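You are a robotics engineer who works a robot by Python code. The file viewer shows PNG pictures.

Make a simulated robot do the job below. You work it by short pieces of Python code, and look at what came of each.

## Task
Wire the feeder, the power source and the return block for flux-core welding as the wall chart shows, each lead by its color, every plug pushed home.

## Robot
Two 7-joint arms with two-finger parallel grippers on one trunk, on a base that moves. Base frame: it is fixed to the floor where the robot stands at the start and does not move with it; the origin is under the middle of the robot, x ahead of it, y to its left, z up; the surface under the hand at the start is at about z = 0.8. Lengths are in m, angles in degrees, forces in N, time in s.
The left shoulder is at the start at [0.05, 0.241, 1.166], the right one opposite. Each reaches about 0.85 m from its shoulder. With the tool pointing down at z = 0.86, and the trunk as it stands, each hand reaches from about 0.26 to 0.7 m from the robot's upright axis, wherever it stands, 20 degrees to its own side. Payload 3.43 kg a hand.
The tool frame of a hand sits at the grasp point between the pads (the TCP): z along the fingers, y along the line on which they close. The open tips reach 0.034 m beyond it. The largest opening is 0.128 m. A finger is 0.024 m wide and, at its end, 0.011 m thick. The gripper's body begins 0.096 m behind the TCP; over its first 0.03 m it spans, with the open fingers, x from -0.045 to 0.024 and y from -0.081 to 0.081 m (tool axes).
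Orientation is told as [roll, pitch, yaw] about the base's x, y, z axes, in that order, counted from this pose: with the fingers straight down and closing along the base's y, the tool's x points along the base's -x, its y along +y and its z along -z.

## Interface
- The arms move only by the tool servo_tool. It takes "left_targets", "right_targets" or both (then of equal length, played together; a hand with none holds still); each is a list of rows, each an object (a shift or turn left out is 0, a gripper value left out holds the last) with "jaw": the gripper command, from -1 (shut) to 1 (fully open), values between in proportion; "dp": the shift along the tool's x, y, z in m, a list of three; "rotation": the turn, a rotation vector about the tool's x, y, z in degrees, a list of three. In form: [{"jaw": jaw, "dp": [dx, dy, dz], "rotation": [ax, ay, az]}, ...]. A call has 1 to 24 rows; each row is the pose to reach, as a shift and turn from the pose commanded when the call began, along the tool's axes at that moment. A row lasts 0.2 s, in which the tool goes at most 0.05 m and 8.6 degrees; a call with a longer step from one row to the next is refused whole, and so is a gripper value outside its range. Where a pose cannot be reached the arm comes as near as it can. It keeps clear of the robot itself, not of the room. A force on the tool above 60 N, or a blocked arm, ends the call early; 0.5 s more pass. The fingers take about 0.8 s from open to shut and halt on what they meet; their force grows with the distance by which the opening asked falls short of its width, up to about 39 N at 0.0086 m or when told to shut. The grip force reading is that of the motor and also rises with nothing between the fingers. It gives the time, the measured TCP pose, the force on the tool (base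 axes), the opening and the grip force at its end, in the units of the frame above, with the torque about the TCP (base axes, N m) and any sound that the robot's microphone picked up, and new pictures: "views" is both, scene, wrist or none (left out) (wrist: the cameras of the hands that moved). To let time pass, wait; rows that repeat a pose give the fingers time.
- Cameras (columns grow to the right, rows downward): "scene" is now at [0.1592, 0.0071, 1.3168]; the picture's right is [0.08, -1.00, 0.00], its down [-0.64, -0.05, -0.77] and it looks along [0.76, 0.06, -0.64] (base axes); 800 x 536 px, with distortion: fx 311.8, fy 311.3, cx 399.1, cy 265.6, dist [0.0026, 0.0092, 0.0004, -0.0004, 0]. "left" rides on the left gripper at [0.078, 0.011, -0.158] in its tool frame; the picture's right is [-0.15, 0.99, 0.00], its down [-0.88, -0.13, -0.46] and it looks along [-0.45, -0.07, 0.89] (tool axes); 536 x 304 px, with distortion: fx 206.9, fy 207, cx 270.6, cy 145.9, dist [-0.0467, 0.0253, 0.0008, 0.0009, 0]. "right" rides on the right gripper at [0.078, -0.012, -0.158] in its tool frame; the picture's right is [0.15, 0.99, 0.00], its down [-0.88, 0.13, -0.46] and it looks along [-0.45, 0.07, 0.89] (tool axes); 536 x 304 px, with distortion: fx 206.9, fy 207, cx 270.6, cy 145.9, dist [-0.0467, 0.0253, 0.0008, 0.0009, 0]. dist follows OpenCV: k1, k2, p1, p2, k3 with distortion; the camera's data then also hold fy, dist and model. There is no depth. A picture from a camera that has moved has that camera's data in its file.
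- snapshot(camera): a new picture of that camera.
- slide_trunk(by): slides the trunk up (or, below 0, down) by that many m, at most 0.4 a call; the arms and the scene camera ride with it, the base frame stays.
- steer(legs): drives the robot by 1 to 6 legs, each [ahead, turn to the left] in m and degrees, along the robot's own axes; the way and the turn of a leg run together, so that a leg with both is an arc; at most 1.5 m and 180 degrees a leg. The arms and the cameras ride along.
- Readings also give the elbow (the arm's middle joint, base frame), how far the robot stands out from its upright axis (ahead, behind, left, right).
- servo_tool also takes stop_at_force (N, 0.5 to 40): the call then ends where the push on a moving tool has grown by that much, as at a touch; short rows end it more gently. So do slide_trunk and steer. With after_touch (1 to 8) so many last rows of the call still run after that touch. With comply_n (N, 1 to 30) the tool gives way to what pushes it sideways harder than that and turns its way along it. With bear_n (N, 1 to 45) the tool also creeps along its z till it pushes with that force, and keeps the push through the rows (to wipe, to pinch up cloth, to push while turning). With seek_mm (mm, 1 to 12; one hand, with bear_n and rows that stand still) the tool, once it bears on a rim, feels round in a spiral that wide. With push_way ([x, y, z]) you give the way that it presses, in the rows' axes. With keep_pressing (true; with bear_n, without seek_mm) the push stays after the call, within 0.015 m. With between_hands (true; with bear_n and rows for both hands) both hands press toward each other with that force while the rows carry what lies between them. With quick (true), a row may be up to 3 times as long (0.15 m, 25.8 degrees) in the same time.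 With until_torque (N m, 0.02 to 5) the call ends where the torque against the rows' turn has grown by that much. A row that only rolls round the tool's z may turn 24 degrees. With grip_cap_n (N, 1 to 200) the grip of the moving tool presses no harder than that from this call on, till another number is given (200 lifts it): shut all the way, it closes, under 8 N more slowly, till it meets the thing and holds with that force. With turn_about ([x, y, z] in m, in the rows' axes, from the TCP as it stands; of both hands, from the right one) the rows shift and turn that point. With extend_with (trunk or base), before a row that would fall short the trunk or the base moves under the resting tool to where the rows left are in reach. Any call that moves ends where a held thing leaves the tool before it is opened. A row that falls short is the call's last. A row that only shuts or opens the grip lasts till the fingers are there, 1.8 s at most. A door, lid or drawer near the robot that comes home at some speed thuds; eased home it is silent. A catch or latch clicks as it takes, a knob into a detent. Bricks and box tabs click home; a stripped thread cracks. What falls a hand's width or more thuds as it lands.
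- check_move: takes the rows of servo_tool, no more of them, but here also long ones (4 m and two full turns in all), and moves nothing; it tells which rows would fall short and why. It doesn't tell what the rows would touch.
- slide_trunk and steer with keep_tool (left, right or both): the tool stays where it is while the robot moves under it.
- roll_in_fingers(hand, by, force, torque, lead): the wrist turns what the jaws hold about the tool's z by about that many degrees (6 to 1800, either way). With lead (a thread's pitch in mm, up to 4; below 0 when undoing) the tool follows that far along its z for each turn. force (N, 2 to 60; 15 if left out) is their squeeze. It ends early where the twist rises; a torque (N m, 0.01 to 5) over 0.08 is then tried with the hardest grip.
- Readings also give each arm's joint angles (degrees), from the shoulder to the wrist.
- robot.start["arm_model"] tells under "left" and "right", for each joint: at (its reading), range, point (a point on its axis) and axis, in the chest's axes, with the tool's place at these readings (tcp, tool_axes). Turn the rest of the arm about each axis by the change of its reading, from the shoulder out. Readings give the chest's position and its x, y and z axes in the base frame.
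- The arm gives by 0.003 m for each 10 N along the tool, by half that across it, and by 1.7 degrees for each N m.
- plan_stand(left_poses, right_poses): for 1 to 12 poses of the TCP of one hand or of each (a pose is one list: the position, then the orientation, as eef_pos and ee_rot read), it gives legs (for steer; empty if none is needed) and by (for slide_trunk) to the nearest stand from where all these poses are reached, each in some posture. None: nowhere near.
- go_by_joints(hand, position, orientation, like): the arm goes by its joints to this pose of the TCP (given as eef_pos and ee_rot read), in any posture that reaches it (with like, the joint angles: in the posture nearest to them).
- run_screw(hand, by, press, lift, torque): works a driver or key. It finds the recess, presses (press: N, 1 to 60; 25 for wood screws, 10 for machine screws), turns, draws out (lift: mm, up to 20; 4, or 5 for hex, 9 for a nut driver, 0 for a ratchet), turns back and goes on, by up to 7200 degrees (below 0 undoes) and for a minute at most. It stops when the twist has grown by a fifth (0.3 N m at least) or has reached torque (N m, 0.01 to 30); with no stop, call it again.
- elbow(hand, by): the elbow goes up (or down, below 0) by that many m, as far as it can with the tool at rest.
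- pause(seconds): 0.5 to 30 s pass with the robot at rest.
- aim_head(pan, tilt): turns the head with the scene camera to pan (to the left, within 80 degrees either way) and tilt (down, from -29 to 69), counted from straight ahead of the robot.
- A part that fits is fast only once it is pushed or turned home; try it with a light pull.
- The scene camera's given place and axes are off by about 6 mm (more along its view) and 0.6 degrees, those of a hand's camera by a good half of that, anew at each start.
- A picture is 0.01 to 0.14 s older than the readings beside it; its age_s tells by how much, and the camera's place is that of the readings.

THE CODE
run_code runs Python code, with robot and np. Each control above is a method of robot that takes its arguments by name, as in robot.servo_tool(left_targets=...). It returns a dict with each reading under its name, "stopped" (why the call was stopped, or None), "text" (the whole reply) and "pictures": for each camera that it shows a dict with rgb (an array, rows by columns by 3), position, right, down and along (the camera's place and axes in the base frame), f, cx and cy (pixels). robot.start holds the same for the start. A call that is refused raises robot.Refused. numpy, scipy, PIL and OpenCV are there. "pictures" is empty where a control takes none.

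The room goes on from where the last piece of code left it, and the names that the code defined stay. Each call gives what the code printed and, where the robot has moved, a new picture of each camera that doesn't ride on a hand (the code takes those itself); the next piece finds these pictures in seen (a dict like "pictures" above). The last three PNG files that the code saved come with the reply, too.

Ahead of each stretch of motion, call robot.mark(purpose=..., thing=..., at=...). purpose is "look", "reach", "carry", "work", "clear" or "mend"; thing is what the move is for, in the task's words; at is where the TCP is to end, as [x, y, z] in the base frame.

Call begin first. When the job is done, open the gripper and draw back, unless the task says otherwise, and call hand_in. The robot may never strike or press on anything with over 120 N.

Request:
begin()

```text
The code runs in /workdir/runs/start0.
clock: 0.0
left_eef_pos: [0.3929, 0.1991, 1.2224]
left_ee_rot: [-0.1, -0.1, 0.1]
left_ft_force: [-0.5, -0.3, -0.8]
left_moment: [-0.01, -0.01, 0.03]
left_width: 0.1281
left_gripper_force: 0.1
left_joint angles: [127.6, 39.8, -86.1, 92.1, 122.4, -115.2, 60.9]
left_elbow: [0.2475, 0.4212, 1.3214]
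right_eef_pos: [0.4157, -0.1449, 1.2029]
right_ee_rot: [0.0, 0.1, 0.0]
right_ft_force: [0.2, 0.8, 0.0]
right_moment: [-0.02, -0.04, 0.02]
right_width: 0.1279
right_gripper_force: 0.0
right_joint angles: [119.2, 30.7, -79.0, 87.9, -63.4, 115.2, -114.2]
right_elbow: [0.2898, -0.3819, 1.3048]
trunk travel left (down, up): [-0.337, 0.064]
robot x, y, heading: [-0.0013, -0.0017, 0.0]
stands out: [0.461, 0.28, 0.488, 0.449]
chest position: [-0.0, -0.0001, 1.1664]
chest axes: [[1.0, 0.0, 0.0], [0.0, 1.0, 0.0], [0.0, 0.0, 1.0]]
head pan, tilt: [4.5, 40.0]
at 0 s; pictures: scene
```

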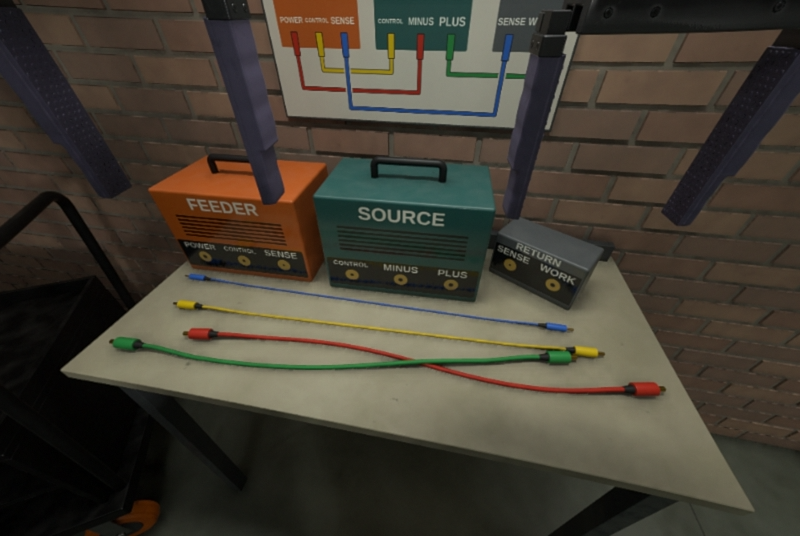

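```python
import cv2, json
from PIL import Image
print(robot.start.keys())
print(robot.start['text'])
print(robot.start['arm_model'])
P0=robot.start['pictures']['scene']
print({k:v for k,v in P0.items() if k!='rgb'})
def save(rgb,name,box=None,s=1):
    im=Image.fromarray(rgb)
    if box: im=im.crop(box)
    im=im.resize((int(im.width*s),int(im.height*s)),Image.LANCZOS); im.save(name)
save(P0['rgb'],'a.png',(80,140,700,420),2.5)
L0=robot.snapshot(camera='left')['pictures']['left'];R0=robot.snapshot(camera='right')['pictures']['right']
save(L0['rgb'],'l.png',None,2.5);save(R0['rgb'],'r.png',None,2.5)
print({k:v for k,v in L0.items() if k!='rgb'})
```

```text
dict_keys(['stopped', 'text', 'clock', 'left_eef_pos', 'left_ee_rot', 'left_ft_force', 'left_moment', 'left_width', 'left_gripper_force', 'left_joint angles', 'left_elbow', 'right_eef_pos', 'right_ee_rot', 'right_ft_force', 'right_moment', 'right_width', 'right_gripper_force', 'right_joint angles', 'right_elbow', 'trunk travel left (down, up)', 'robot x, y, heading', 'stands out', 'chest position', 'chest axes', 'head pan, tilt', 'pictures', 'arm_model'])
clock: 0.0
left_eef_pos: [0.3929, 0.1991, 1.2224]
left_ee_rot: [-0.1, -0.1, 0.1]
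left_ft_force: [-0.5, -0.3, -0.8]
left_moment: [-0.01, -0.01, 0.03]
left_width: 0.1281
left_gripper_force: 0.1
left_joint angles: [127.6, 39.8, -86.1, 92.1, 122.4, -115.2, 60.9]
left_elbow: [0.2475, 0.4212, 1.3214]
right_eef_pos: [0.4157, -0.1449, 1.2029]
right_ee_rot: [0.0, 0.1, 0.0]
right_ft_force: [0.2, 0.8, 0.0]
right_moment: [-0.02, -0.04, 0.02]
right_width: 0.1279
right_gripper_force: 0.0
right_joint angles: [119.2, 30.7, -79.0, 87.9, -63.4, 115.2, -114.2]
right_elbow: [0.2898, -0.3819, 1.3048]
trunk travel left (down, up): [-0.337, 0.064]
robot x, y, heading: [-0.0013, -0.0017, 0.0]
stands out: [0.461, 0.28, 0.488, 0.449]
chest position: [-0.0, -0.0001, 1.1664]
chest axes: [[1.0, 0.0, 0.0], [0.0, 1.0, 0.0], [0.0, 0.0, 1.0]]
head pan, tilt: [4.5, 40.0]
{'left': {'at': [127.63, 39.77, -86.11, 92.05, 122.44, -115.17, 60.86], 'range': [[-66.0, 170.0], [-23.0, 147.0], [-147.0, 147.0], [2.0, 144.0], [-164.0, 164.0], [-115.0, 115.0], [-172.0, 172.0]], 'point': [[0.05, 0.1768, 0.0], [0.05, 0.2412, 0.0], [0.1066, 0.3006, 0.0436], [0.248, 0.4241, 0.1543], [0.3029, 0.3606, 0.205], [0.3931, 0.1996, 0.2919], [0.3931, 0.1995, 0.2369]], 'axis': [[0.0, -1.0, 0.0], [-0.6105, 0.0, 0.792], [-0.6087, -0.6397, -0.4693], [0.6435, -0.0522, -0.7636], [-0.4419, 0.7893, -0.4263], [-0.8726, -0.4884, 0.0005], [-0.0002, 0.0013, 1.0]], 'slides': [False, False, False, False, False, False, False], 'tcp': [0.3931, 0.1993, 0.0559], 'tool_axes': [[-1.0, -0.0017, -0.0002], [-0.0017, 1.0, -0.0013], [0.0002, -0.0013, -1.0]]}, 'right': {'at': [119.22, 30.66, -79.01, 87.93, -63.43, 115.16, -114.17], 'range': [[-66.0, 170.0], [-23.0, 147.0], [-147.0, 147.0], [2.0, 144.0], [-164.0, 164.0], [-115.0, 115.0], [-172.0, 172.0]], 'point': [[0.05, -0.1767, 0.0], [0.05, -0.2411, 0.0], [0.1198, -0.2886, 0.039], [0.2896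, -0.3823, 0.1384], [0.34, -0.3139, 0.1873], [0.4156, -0.1455, 0.2741], [0.4156, -0.1455, 0.2191]], 'axis': [[0.0, -1.0, 0.0], [0.4881, 0.0, -0.8728], [0.7508, -0.5099, 0.4199], [-0.564, -0.1639, 0.8094], [0.3708, 0.8255, 0.4256], [-0.9122, 0.4097, 0.0], [0.0002, 0.0004, -1.0]], 'slides': [False, False, False, False, False, False, False], 'tcp': [0.4157, -0.1454, 0.0381], 'tool_axes': [[-1.0, 0.0002, -0.0002], [0.0002, 1.0, 0.0004], [0.0002, 0.0004, -1.0]]}}
{'position': array([0.1592, 0.0071, 1.3168]), 'right': array([ 0.0791, -0.9969,  0.    ]), 'down': array([-0.6411, -0.0508, -0.7658]), 'along': array([ 0.7634,  0.0605, -0.6431]), 'f': 311.8, 'cx': 399.1, 'cy': 265.6, 'fy': 311.3, 'dist': array([ 0.0026,  0.0092,  0.0004, -0.0004,  0.    ]), 'model': 'radial', 'age_s': 0.04}
{'position': array([0.3148, 0.2116, 1.379 ]), 'right': array([ 1.437e-01,  9.897e-01, -8.000e-04]), 'down': array([ 0.8813, -0.1276,  0.455 ]), 'along': array([ 0.4502, -0.0661, -0.8905]), 'f': 206.9, 'cx': 270.6, 'cy': 145.9, 'fy': 207.0, 'dist': array([-0.0467,  0.0253,  0.0008,  0.0009,  0.    ]), 'model': 'radial', 'age_s': 0.042}
at 0 s; pictures: a.png, l.png, r.png
```

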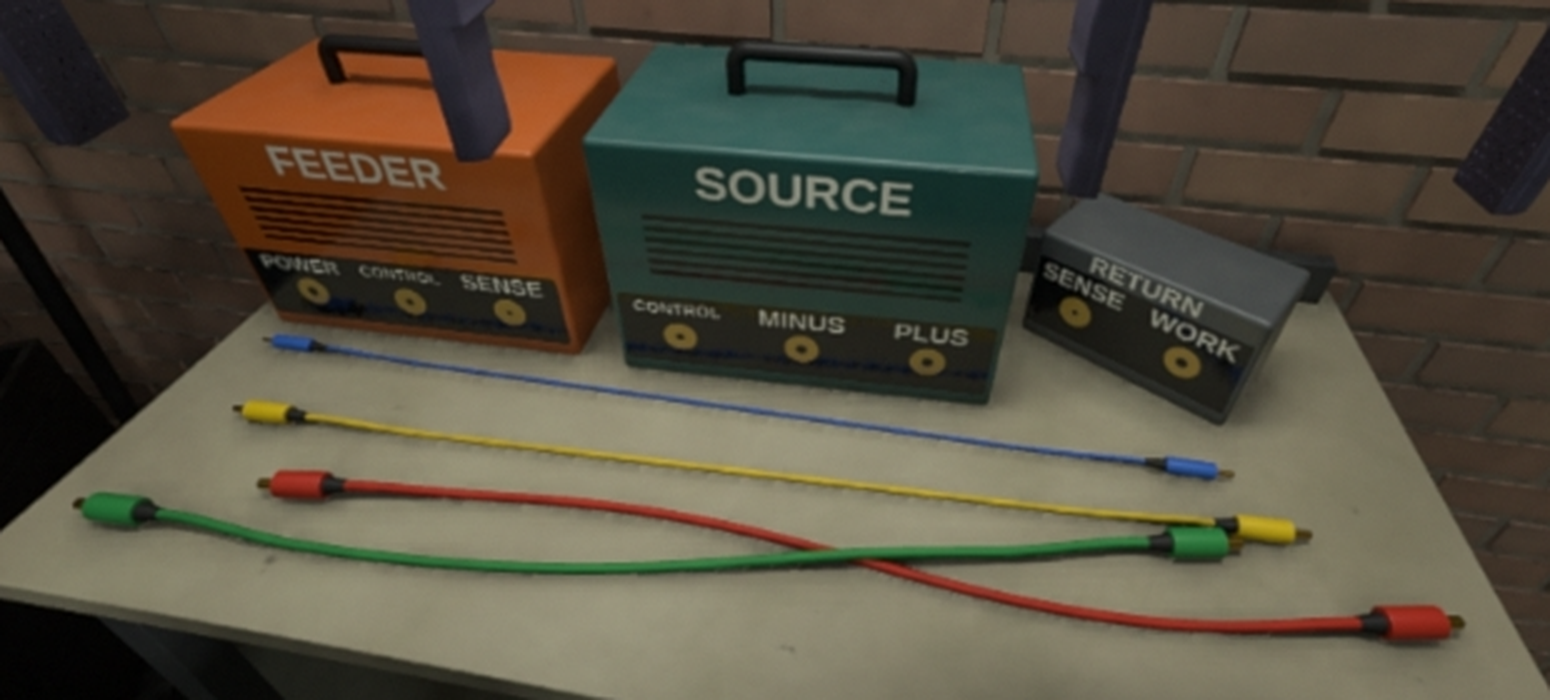

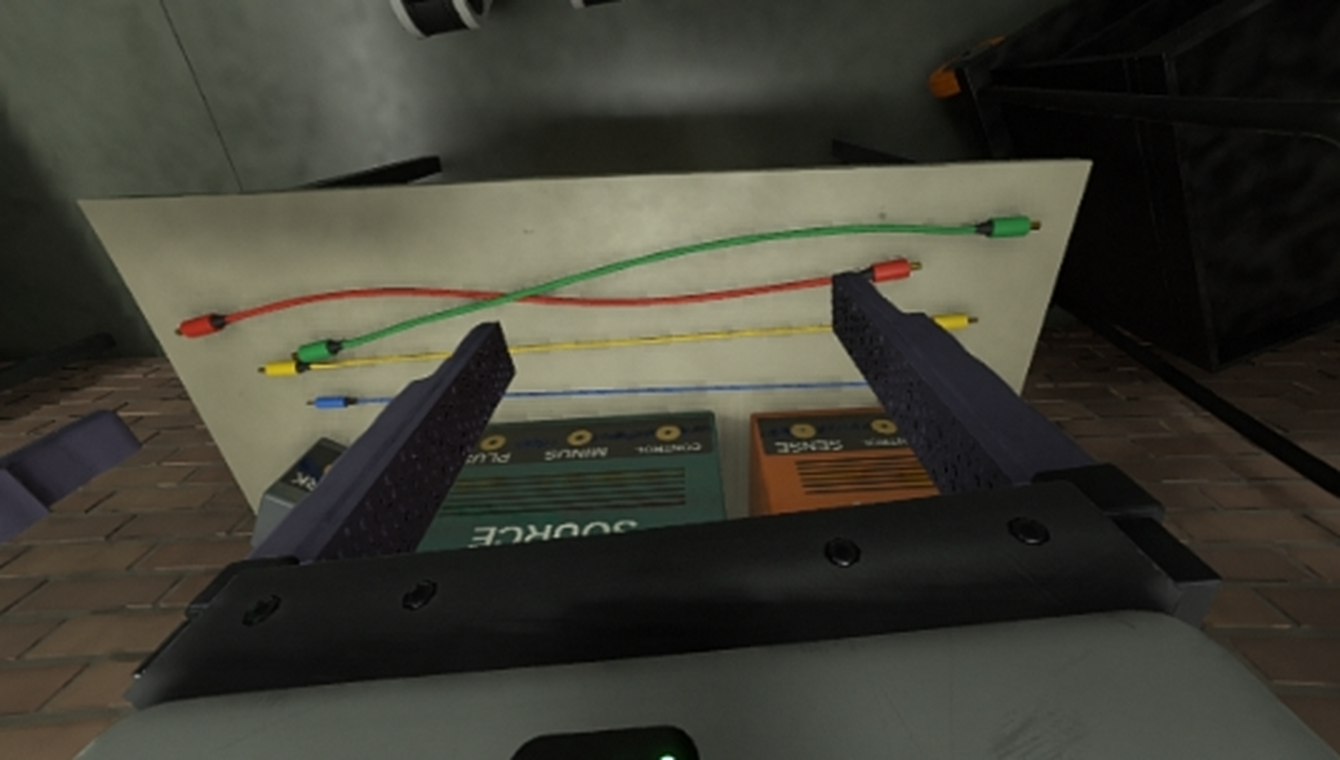

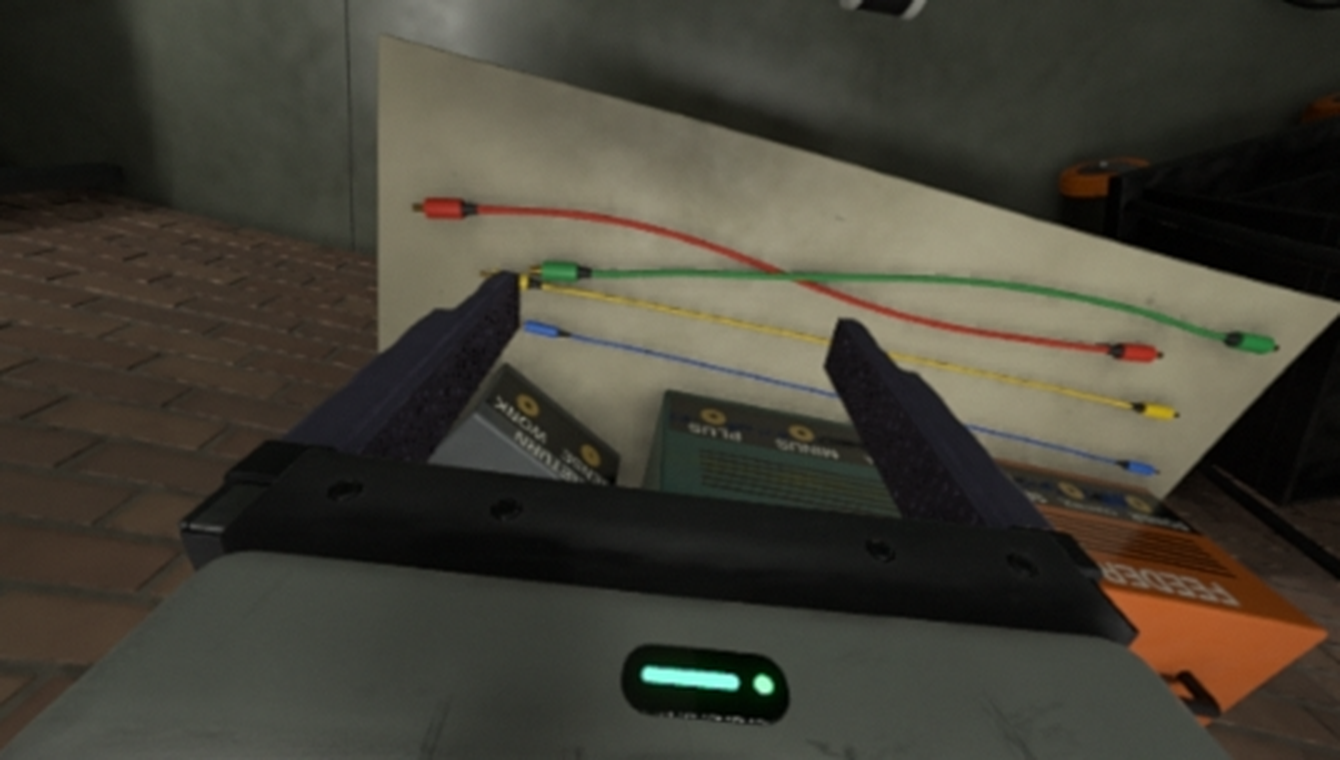

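```python
robot.mark(purpose="look",thing="wall chart",at=[0.3929,0.1991,1.2224])
r=robot.aim_head(pan=0,tilt=5)
P1=r['pictures']['scene']
print(r['text'])
save(P1['rgb'],'a.png',(180,0,620,380),3)
```

```text
clock: 1.4
left_eef_pos: [0.3929, 0.1991, 1.2224]
left_ee_rot: [-0.1, -0.1, 0.1]
left_ft_force: [0.7, 0.0, 0.4]
left_moment: [-0.02, 0.03, -0.03]
left_width: 0.1281
left_gripper_force: 0.0
left_joint angles: [127.6, 39.8, -86.1, 92.1, 122.4, -115.2, 60.9]
left_elbow: [0.2475, 0.4212, 1.3214]
right_eef_pos: [0.4157, -0.1449, 1.203]
right_ee_rot: [0.0, 0.1, 0.0]
right_ft_force: [-0.8, -0.2, -1.3]
right_moment: [0.05, -0.03, -0.01]
right_width: 0.1279
right_gripper_force: 0.2
right_joint angles: [119.2, 30.7, -79.0, 87.9, -63.4, 115.2, -114.2]
right_elbow: [0.2898, -0.3819, 1.3048]
trunk travel left (down, up): [-0.337, 0.064]
robot x, y, heading: [-0.0013, -0.0017, 0.0]
stands out: [0.461, 0.28, 0.488, 0.449]
chest position: [-0.0, -0.0001, 1.1664]
chest axes: [[1.0, 0.0, 0.0], [0.0, 1.0, 0.0], [0.0, 0.0, 1.0]]
head pan, tilt: [0.1, 4.9]
at 1 s; pictures: scene, a.png
```

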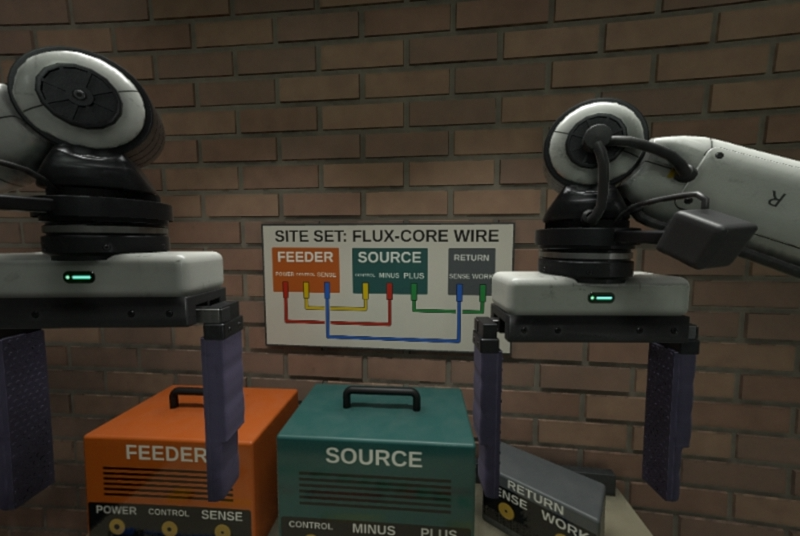

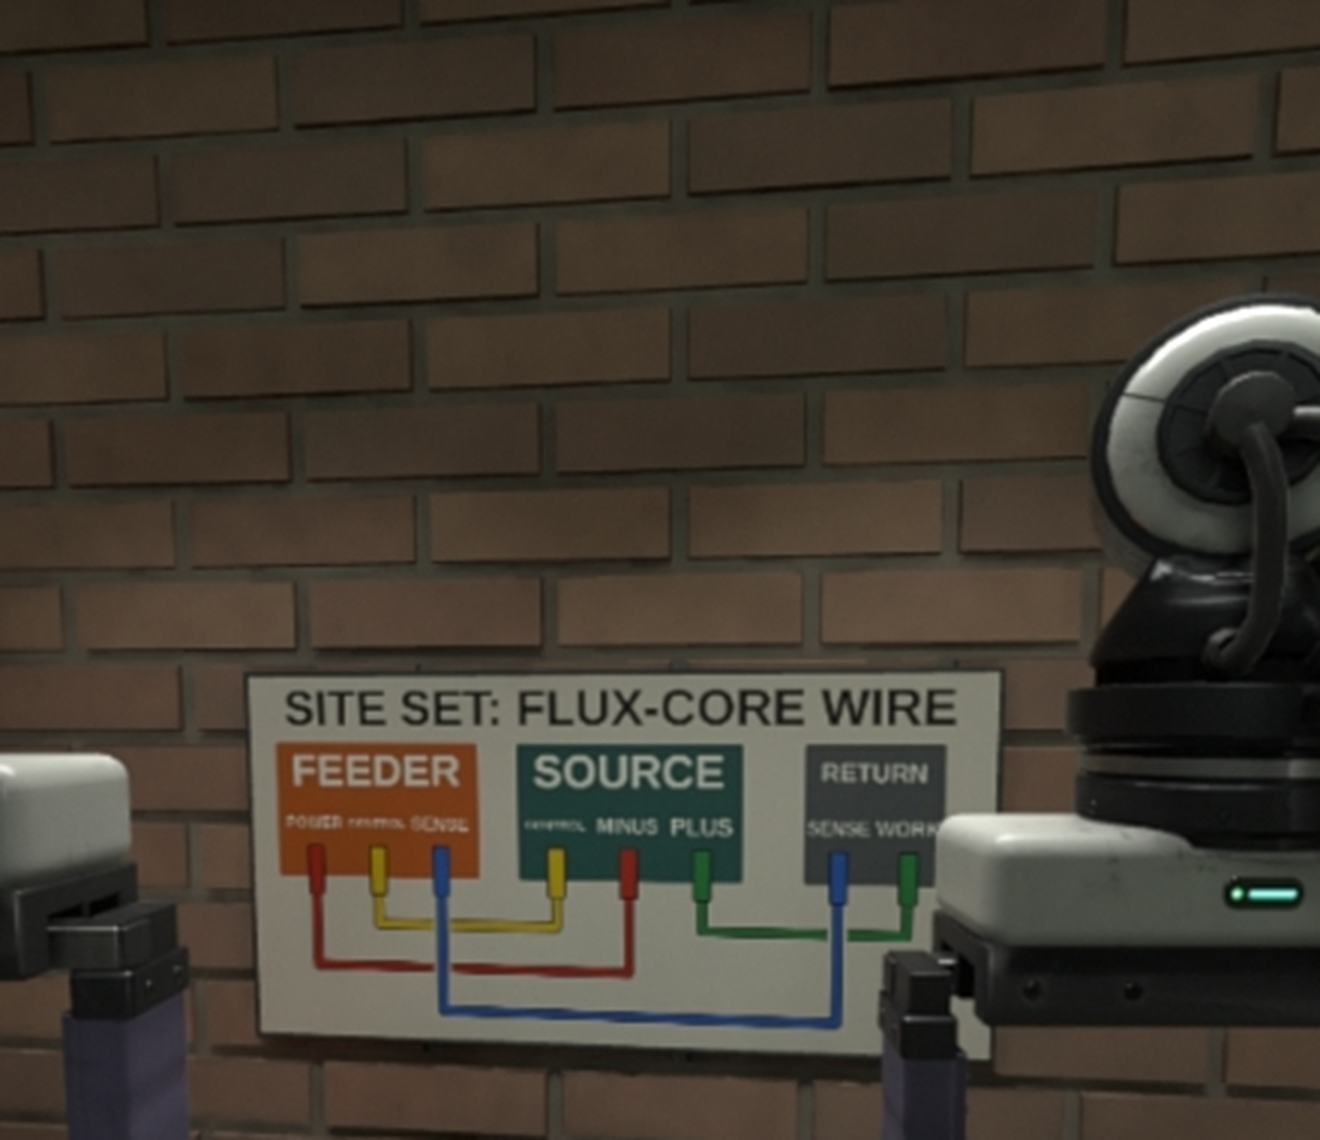

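```python
robot.mark(purpose="look",thing="leads and sockets",at=[0.3929,0.1991,1.2224])
r=robot.aim_head(pan=0,tilt=42)
def snap(cam,n=6):
    ps=[robot.snapshot(camera=cam)['pictures'][cam] for i in range(n)]
    P=dict(ps[-1]); P['rgb']=np.clip(np.mean([p['rgb'].astype(float) for p in ps],0)+.5,0,255).astype(np.uint8); return P
P2=snap('scene');L0=snap('left');R0=snap('right')
print({k:v for k,v in P2.items() if k!='rgb'})
def K(P): return np.array([[P['f'],0,P['cx']],[0,P['fy'],P['cy']],[0,0,1.]])
def Rc(P):
    M=np.array([P['right'],P['down'],P['along']]).T
    u,s,vt=np.linalg.svd(M); return u@vt
def ray(P,uv):
    n=cv2.undistortPointsIter(np.array([[uv]],float),K(P),np.array(P['dist'],float),None,None,(3,100,1e-9))[0,0]
    d=Rc(P)@np.array([n[0],n[1],1]); return np.array(P['position']),d/np.linalg.norm(d)
def proj(P,X):
    X=np.atleast_2d(np.array(X,float)); c=(X-P['position'])@Rc(P)
    return cv2.projectPoints(c,np.zeros(3),np.zeros(3),K(P),np.array(P['dist'],float))[0][:,0,:].squeeze()
def onz(P,uv,z):
    o,d=ray(P,uv); return o+d*(z-o[2])/d[2]
def tri(obs):
    A=np.zeros((3,3));b=np.zeros(3)
    for P,uv in obs:
        o,d=ray(P,uv);M=np.eye(3)-np.outer(d,d);A+=M;b+=M@o
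    X=np.linalg.solve(A,b); return X,[np.round(proj(P,X)-uv,1) for P,uv in obs]
from PIL import ImageDraw
def crop(P,c,hw=20,hh=15,s=10,gain=1.0,marks=None):
    x0=int(round(c[0]))-hw;y0=int(round(c[1]))-hh
    im=Image.fromarray(np.clip(P['rgb']*gain,0,255).astype(np.uint8)).crop((x0,y0,x0+2*hw,y0+2*hh)).resize((2*hw*s,2*hh*s),Image.BICUBIC)
    d=ImageDraw.Draw(im); st=5 if s>=8 else (10 if s>=4 else 20)
    for x in range(x0,x0+2*hw):
        if x%st==0:
            X=(x-x0+.5)*s; d.line([(X,0),(X,6)],fill='white'); d.text((X-8,7),str(x),fill='white')
            for y in range(y0,y0+2*hh):
                if y%st==0: d.point((X,(y-y0+.5)*s),fill='white')
    for y in range(y0,y0+2*hh):
        if y%st==0:
            Y=(y-y0+.5)*s; d.line([(0,Y),(6,Y)],fill='white'); d.text((8,Y-5),str(y),fill='white')
    if marks is not None:
        for m in np.atleast_2d(marks):
            X=(m[0]-x0+.5)*s;Y=(m[1]-y0+.5)*s; d.ellipse([X-1.2,Y-1.2,X+1.2,Y+1.2],fill='magenta')
    return im
def sheet(ims,name,cols=4):
    w=max(i.width for i in ims);h=max(i.height for i in ims);rows=(len(ims)+cols-1)//cols
    S=Image.new('RGB',((w+4)*cols,(h+4)*rows))
    for k,i in enumerate(ims): S.paste(i,((k%cols)*(w+4),(k//cols)*(h+4)))
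    S.save(name)
sheet([crop(P2,(360,290),300,130,3)],'a.png',1)
```

```text
{'position': array([1.5810e-01, 2.0000e-04, 1.3139e+00]), 'right': array([ 0.0017, -1.    ,  0.    ]), 'down': array([-0.6675, -0.0011, -0.7446]), 'along': array([ 0.7446,  0.0013, -0.6675]), 'f': 311.8, 'cx': 399.1, 'cy': 265.6, 'fy': 311.3, 'dist': array([ 0.0026,  0.0092,  0.0004, -0.0004,  0.    ]), 'model': 'radial', 'age_s': 0.053}
at 3 s; pictures: scene, a.png
```

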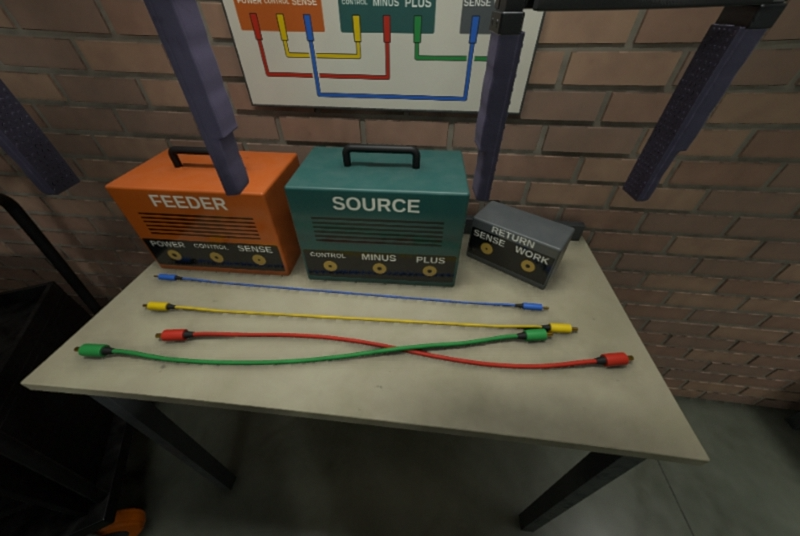

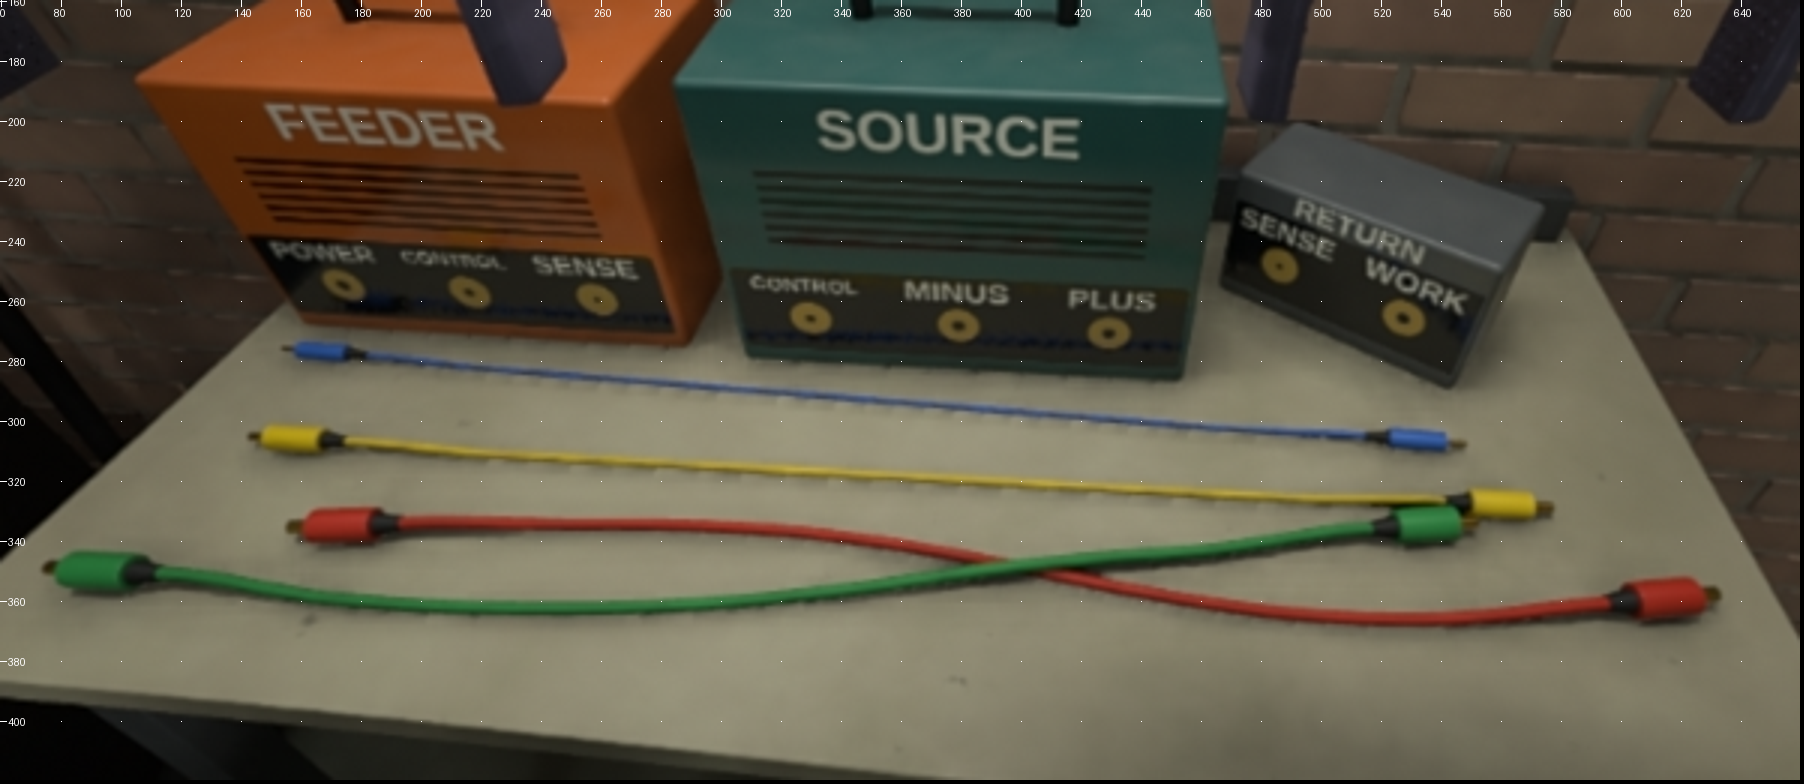

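```python
# rough pixel guesses
sockS={'FP':(173.6,254.6),'FC':(215.7,257),'FS':(258.6,259.5),'SC':(329.8,265.8),'SM':(379,268),'SP':(429,270.6),'RS':(486,248),'RW':(527.4,265.4)}
sockL={'FC':(885/2.5,427/2.5),'FS':(803/2.5,430/2.5),'SC':(668/2.5,433/2.5),'SM':(581/2.5,438/2.5),'SP':(492/2.5,442/2.5)}
sockR={'FP':(1141/2.5,502/2.5),'FC':(1073/2.5,491/2.5),'SM':(801/2.5,433/2.5),'SP':(712/2.5,416/2.5),'RS':(590/2.5,455/2.5),'RW':(527/2.5,405/2.5)}
def ringc(P,uv,h=10):
    x0=int(round(uv[0]))-h;y0=int(round(uv[1]))-h
    a=P['rgb'][y0:y0+2*h+1,x0:x0+2*h+1].astype(np.float32)
    s=8;b=cv2.resize(a,None,fx=s,fy=s,interpolation=cv2.INTER_CUBIC)
    v=b[...,0]; y=b[...,0]-b[...,2]
    m0=y>0.7*y[(h-4)*s:(h+4)*s,(h-4)*s:(h+4)*s].max(); m0&=(b[...,1]>0.62*b[...,0])
    hi=np.median(v[m0]);lo=np.percentile(v,30)
    m=((v>(hi+lo)/2)&(y>0.25*np.median(y[m0]))).astype(np.uint8)
    cs,_=cv2.findContours(m,cv2.RETR_EXTERNAL,cv2.CHAIN_APPROX_NONE)
    c=max(cs,key=lambda c:cv2.pointPolygonTest(c,((h+.5)*s,(h+.5)*s),True))
    e=cv2.fitEllipse(c)
    return np.array([(e[0][0]+.5)/s-.5+x0,(e[0][1]+.5)/s-.5+y0]),np.array(e[1])/s
ims=[];OB={}
for nm,P,D in (('S',P2,sockS),('L',L0,sockL),('R',R0,sockR)):
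    for k,uv in D.items():
        c,sz=ringc(P,uv); OB.setdefault(k,[]).append((nm,P,c)); ims.append(crop(P,c,13,11,10,1.5,c)); print(nm,k,c.round(2),sz.round(1))
sheet(ims,'a.png',7)
for k,o in OB.items():
    X,e=tri([(P,c) for n,P,c in o]); print(k,X.round(4),[n for n,P,c in o],e)
plS={'bL':(166,276),'bR':(532,306),'yL':(156,306),'yR':(561,328),'rL':(172,335),'rR':(615,359),'gL':(91,350),'gR':(536,335)}
ims=[];ims2=[]
for k,uv in plS.items():
    X=onz(P2,uv,.81); print(k,X.round(3))
    ims.append(crop(P2,uv,22,12,10,1.3))
    ims2.append(crop(L0,proj(L0,X),22,12,10,1.3));ims2.append(crop(R0,proj(R0,X),22,12,10,1.3))
sheet(ims,'b.png',4);sheet(ims2,'c.png',4)
```

```text
S FP [173.99 254.3 ] [ 8.  15.1]
S FC [216.1  256.85] [ 8.5 14.8]
S FS [258.62 259.25] [ 8.9 14.3]
S SC [329.82 265.4 ] [ 9.6 13.9]
S SM [379.05 267.91] [10.2 13.7]
S SP [429.19 270.44] [10.1 13.9]
S RS [486.29 248.18] [10.  12.7]
S RW [527.44 265.52] [10.9 14.4]
L FC [353.18 170.15] [ 5.3 10.1]
L FS [320.76 171.91] [5.5 9.9]
L SC [266.75 172.77] [5.6 9.5]
L SM [231.39 174.64] [5.6 9.6]
L SP [196.7  176.65] [ 5.3 10.2]
R FP [454.91 201.21] [ 3.7 11.4]
R FC [428.01 195.8 ] [ 3.6 10.9]
R SM [320.11 172.86] [ 5.2 10.3]
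R SP [284.82 166.24] [ 5.6 10.2]
R RS [235.69 181.73] [5.5 9.6]
R RW [210.64 161.73] [ 6.2 10.4]
FP [0.7179 0.5244 0.8442] ['S', 'R'] [array([0.9, 0.9]), array([0.8, 0.6])]
FC [0.6999 0.4124 0.8533] ['S', 'L', 'R'] [array([2.3, 0.4]), array([0.7, 0.2]), array([ 1.1, -0. ])]
FS [0.6808 0.31   0.8653] ['S', 'L'] [array([ 0.5, -0.5]), array([ 0.3, -0.4])]
SC [0.661  0.15   0.8649] ['S', 'L'] [array([ 0.4, -0.5]), array([ 0.2, -0.4])]
SM [0.6608 0.0411 0.8561] ['S', 'L', 'R'] [array([1.7, 0.1]), array([0.5, 0.2]), array([ 0.8, -0.2])]
SP [ 0.6521 -0.0669  0.8574] ['S', 'L', 'R'] [array([ 1.4, -0.1]), array([0.5, 0.2]), array([ 0.6, -0.2])]
RS [ 0.7329 -0.2051  0.8534] ['S', 'R'] [array([0.3, 0.2]), array([0.2, 0.2])]
RW [ 0.6707 -0.282   0.855 ] ['S', 'R'] [array([0., 0.]), array([0., 0.])]
bL [0.683 0.543 0.81 ]
bR [ 0.593 -0.28   0.81 ]
yL [0.592 0.512 0.81 ]
yR [ 0.536 -0.319  0.81 ]
rL [0.519 0.439 0.81 ]
rR [ 0.468 -0.39   0.81 ]
gL [0.486 0.568 0.81 ]
gR [ 0.519 -0.264  0.81 ]
at 3 s; pictures: a.png, b.png, c.png
```

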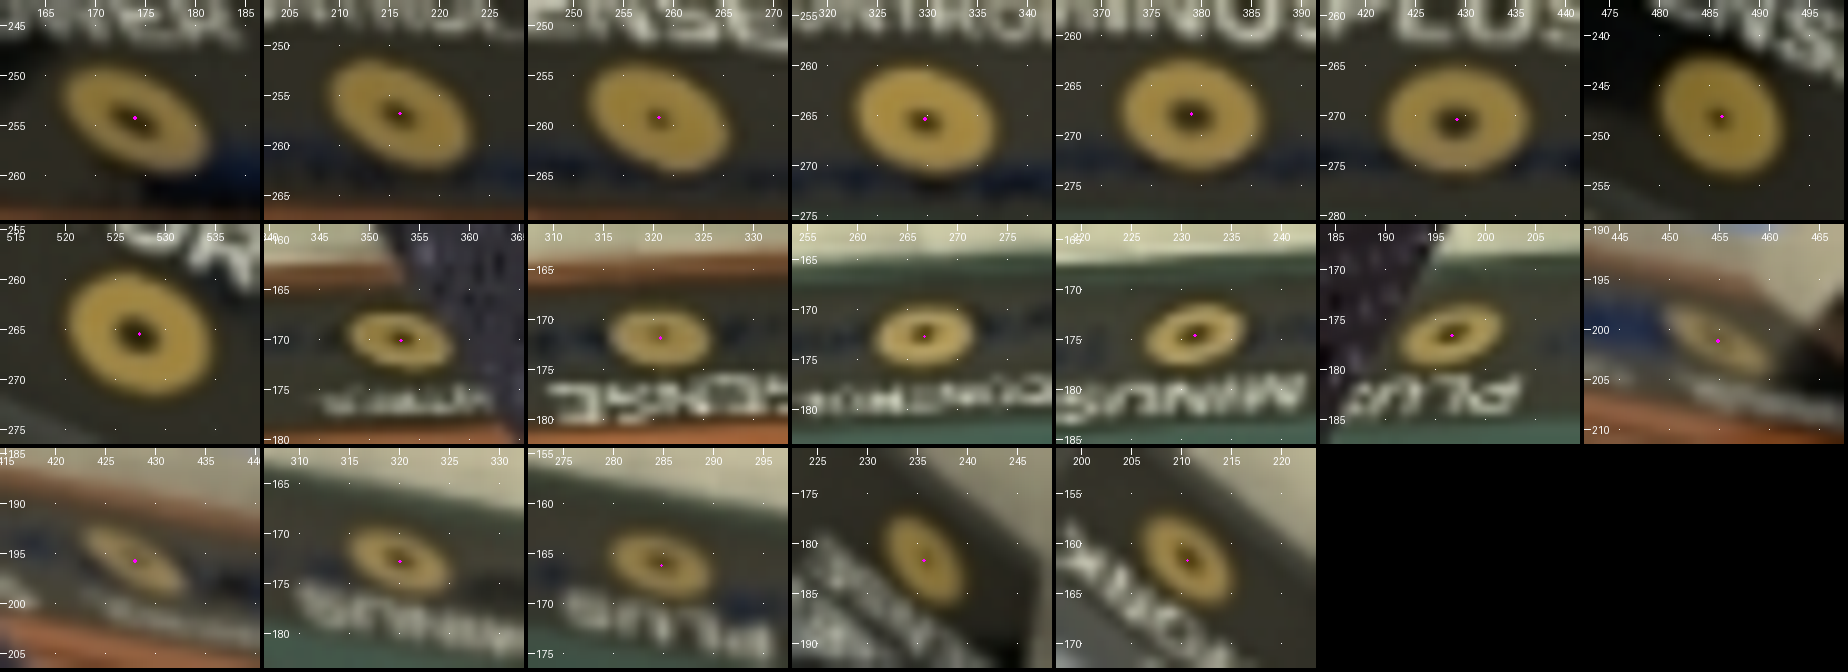

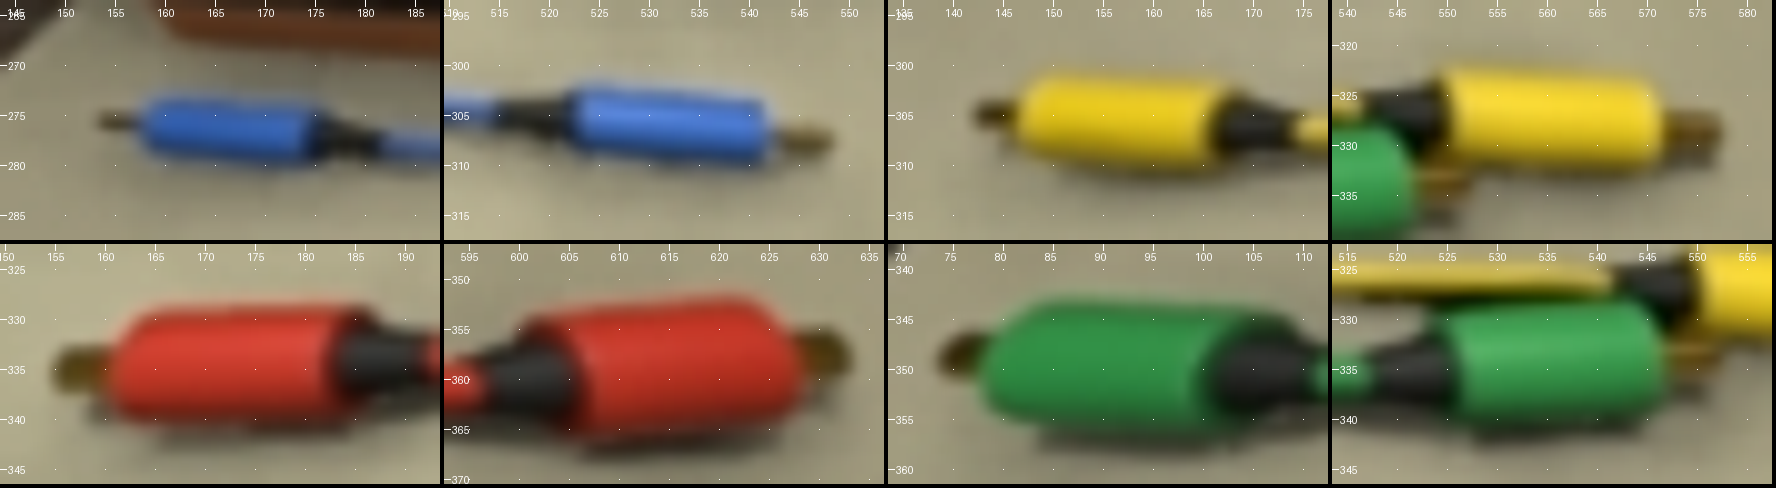

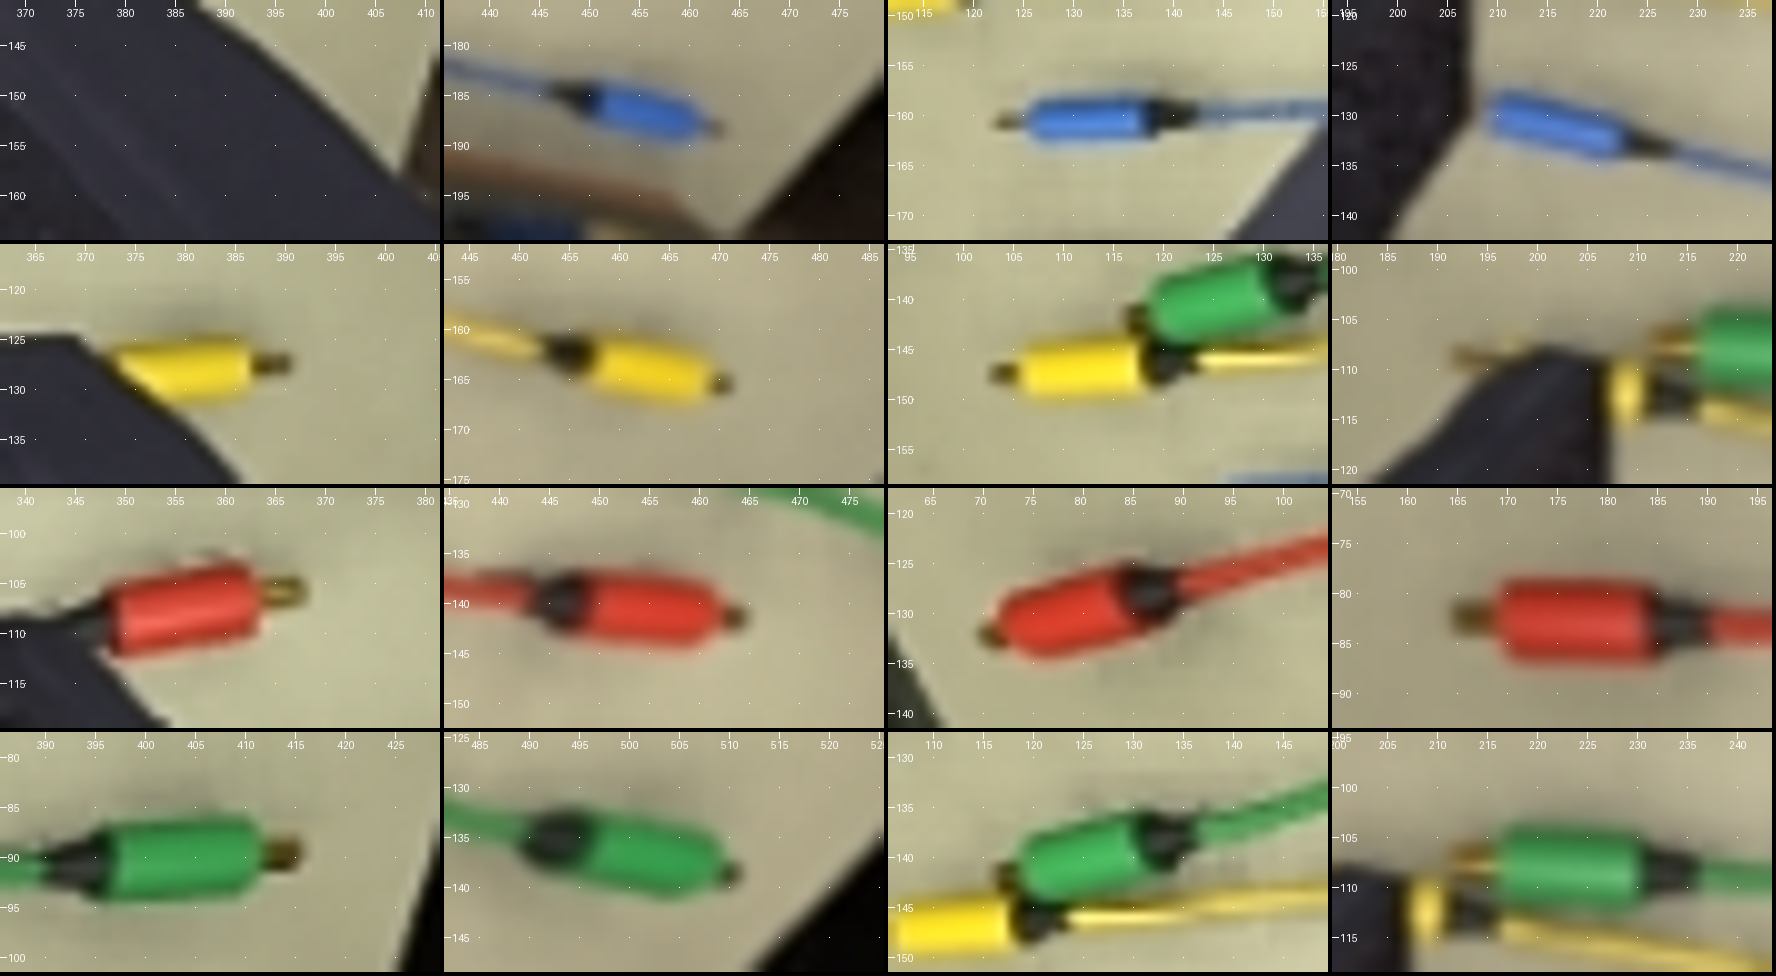

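```python
cs=[(106,185),(263,193),(162,268),(287,274),(298,154),(286,186),(468,193),(309,278),(454,285),(462,151),(474,216),(560,249),(573,228),(491,201),(467,254),(543,288),(22,385),(709,460),(583,238),(300,252)]
sheet([crop(P2,c,16,12,10,1.8) for c in cs],'a.png',5)
sheet([crop(L0,(235,135),215,85,4,1.2)],'b.png',1)
sheet([crop(R0,(340,130),196,125,4,1.4)],'c.png',1)
```

```text
at 3 s; pictures: a.png, b.png, c.png
```

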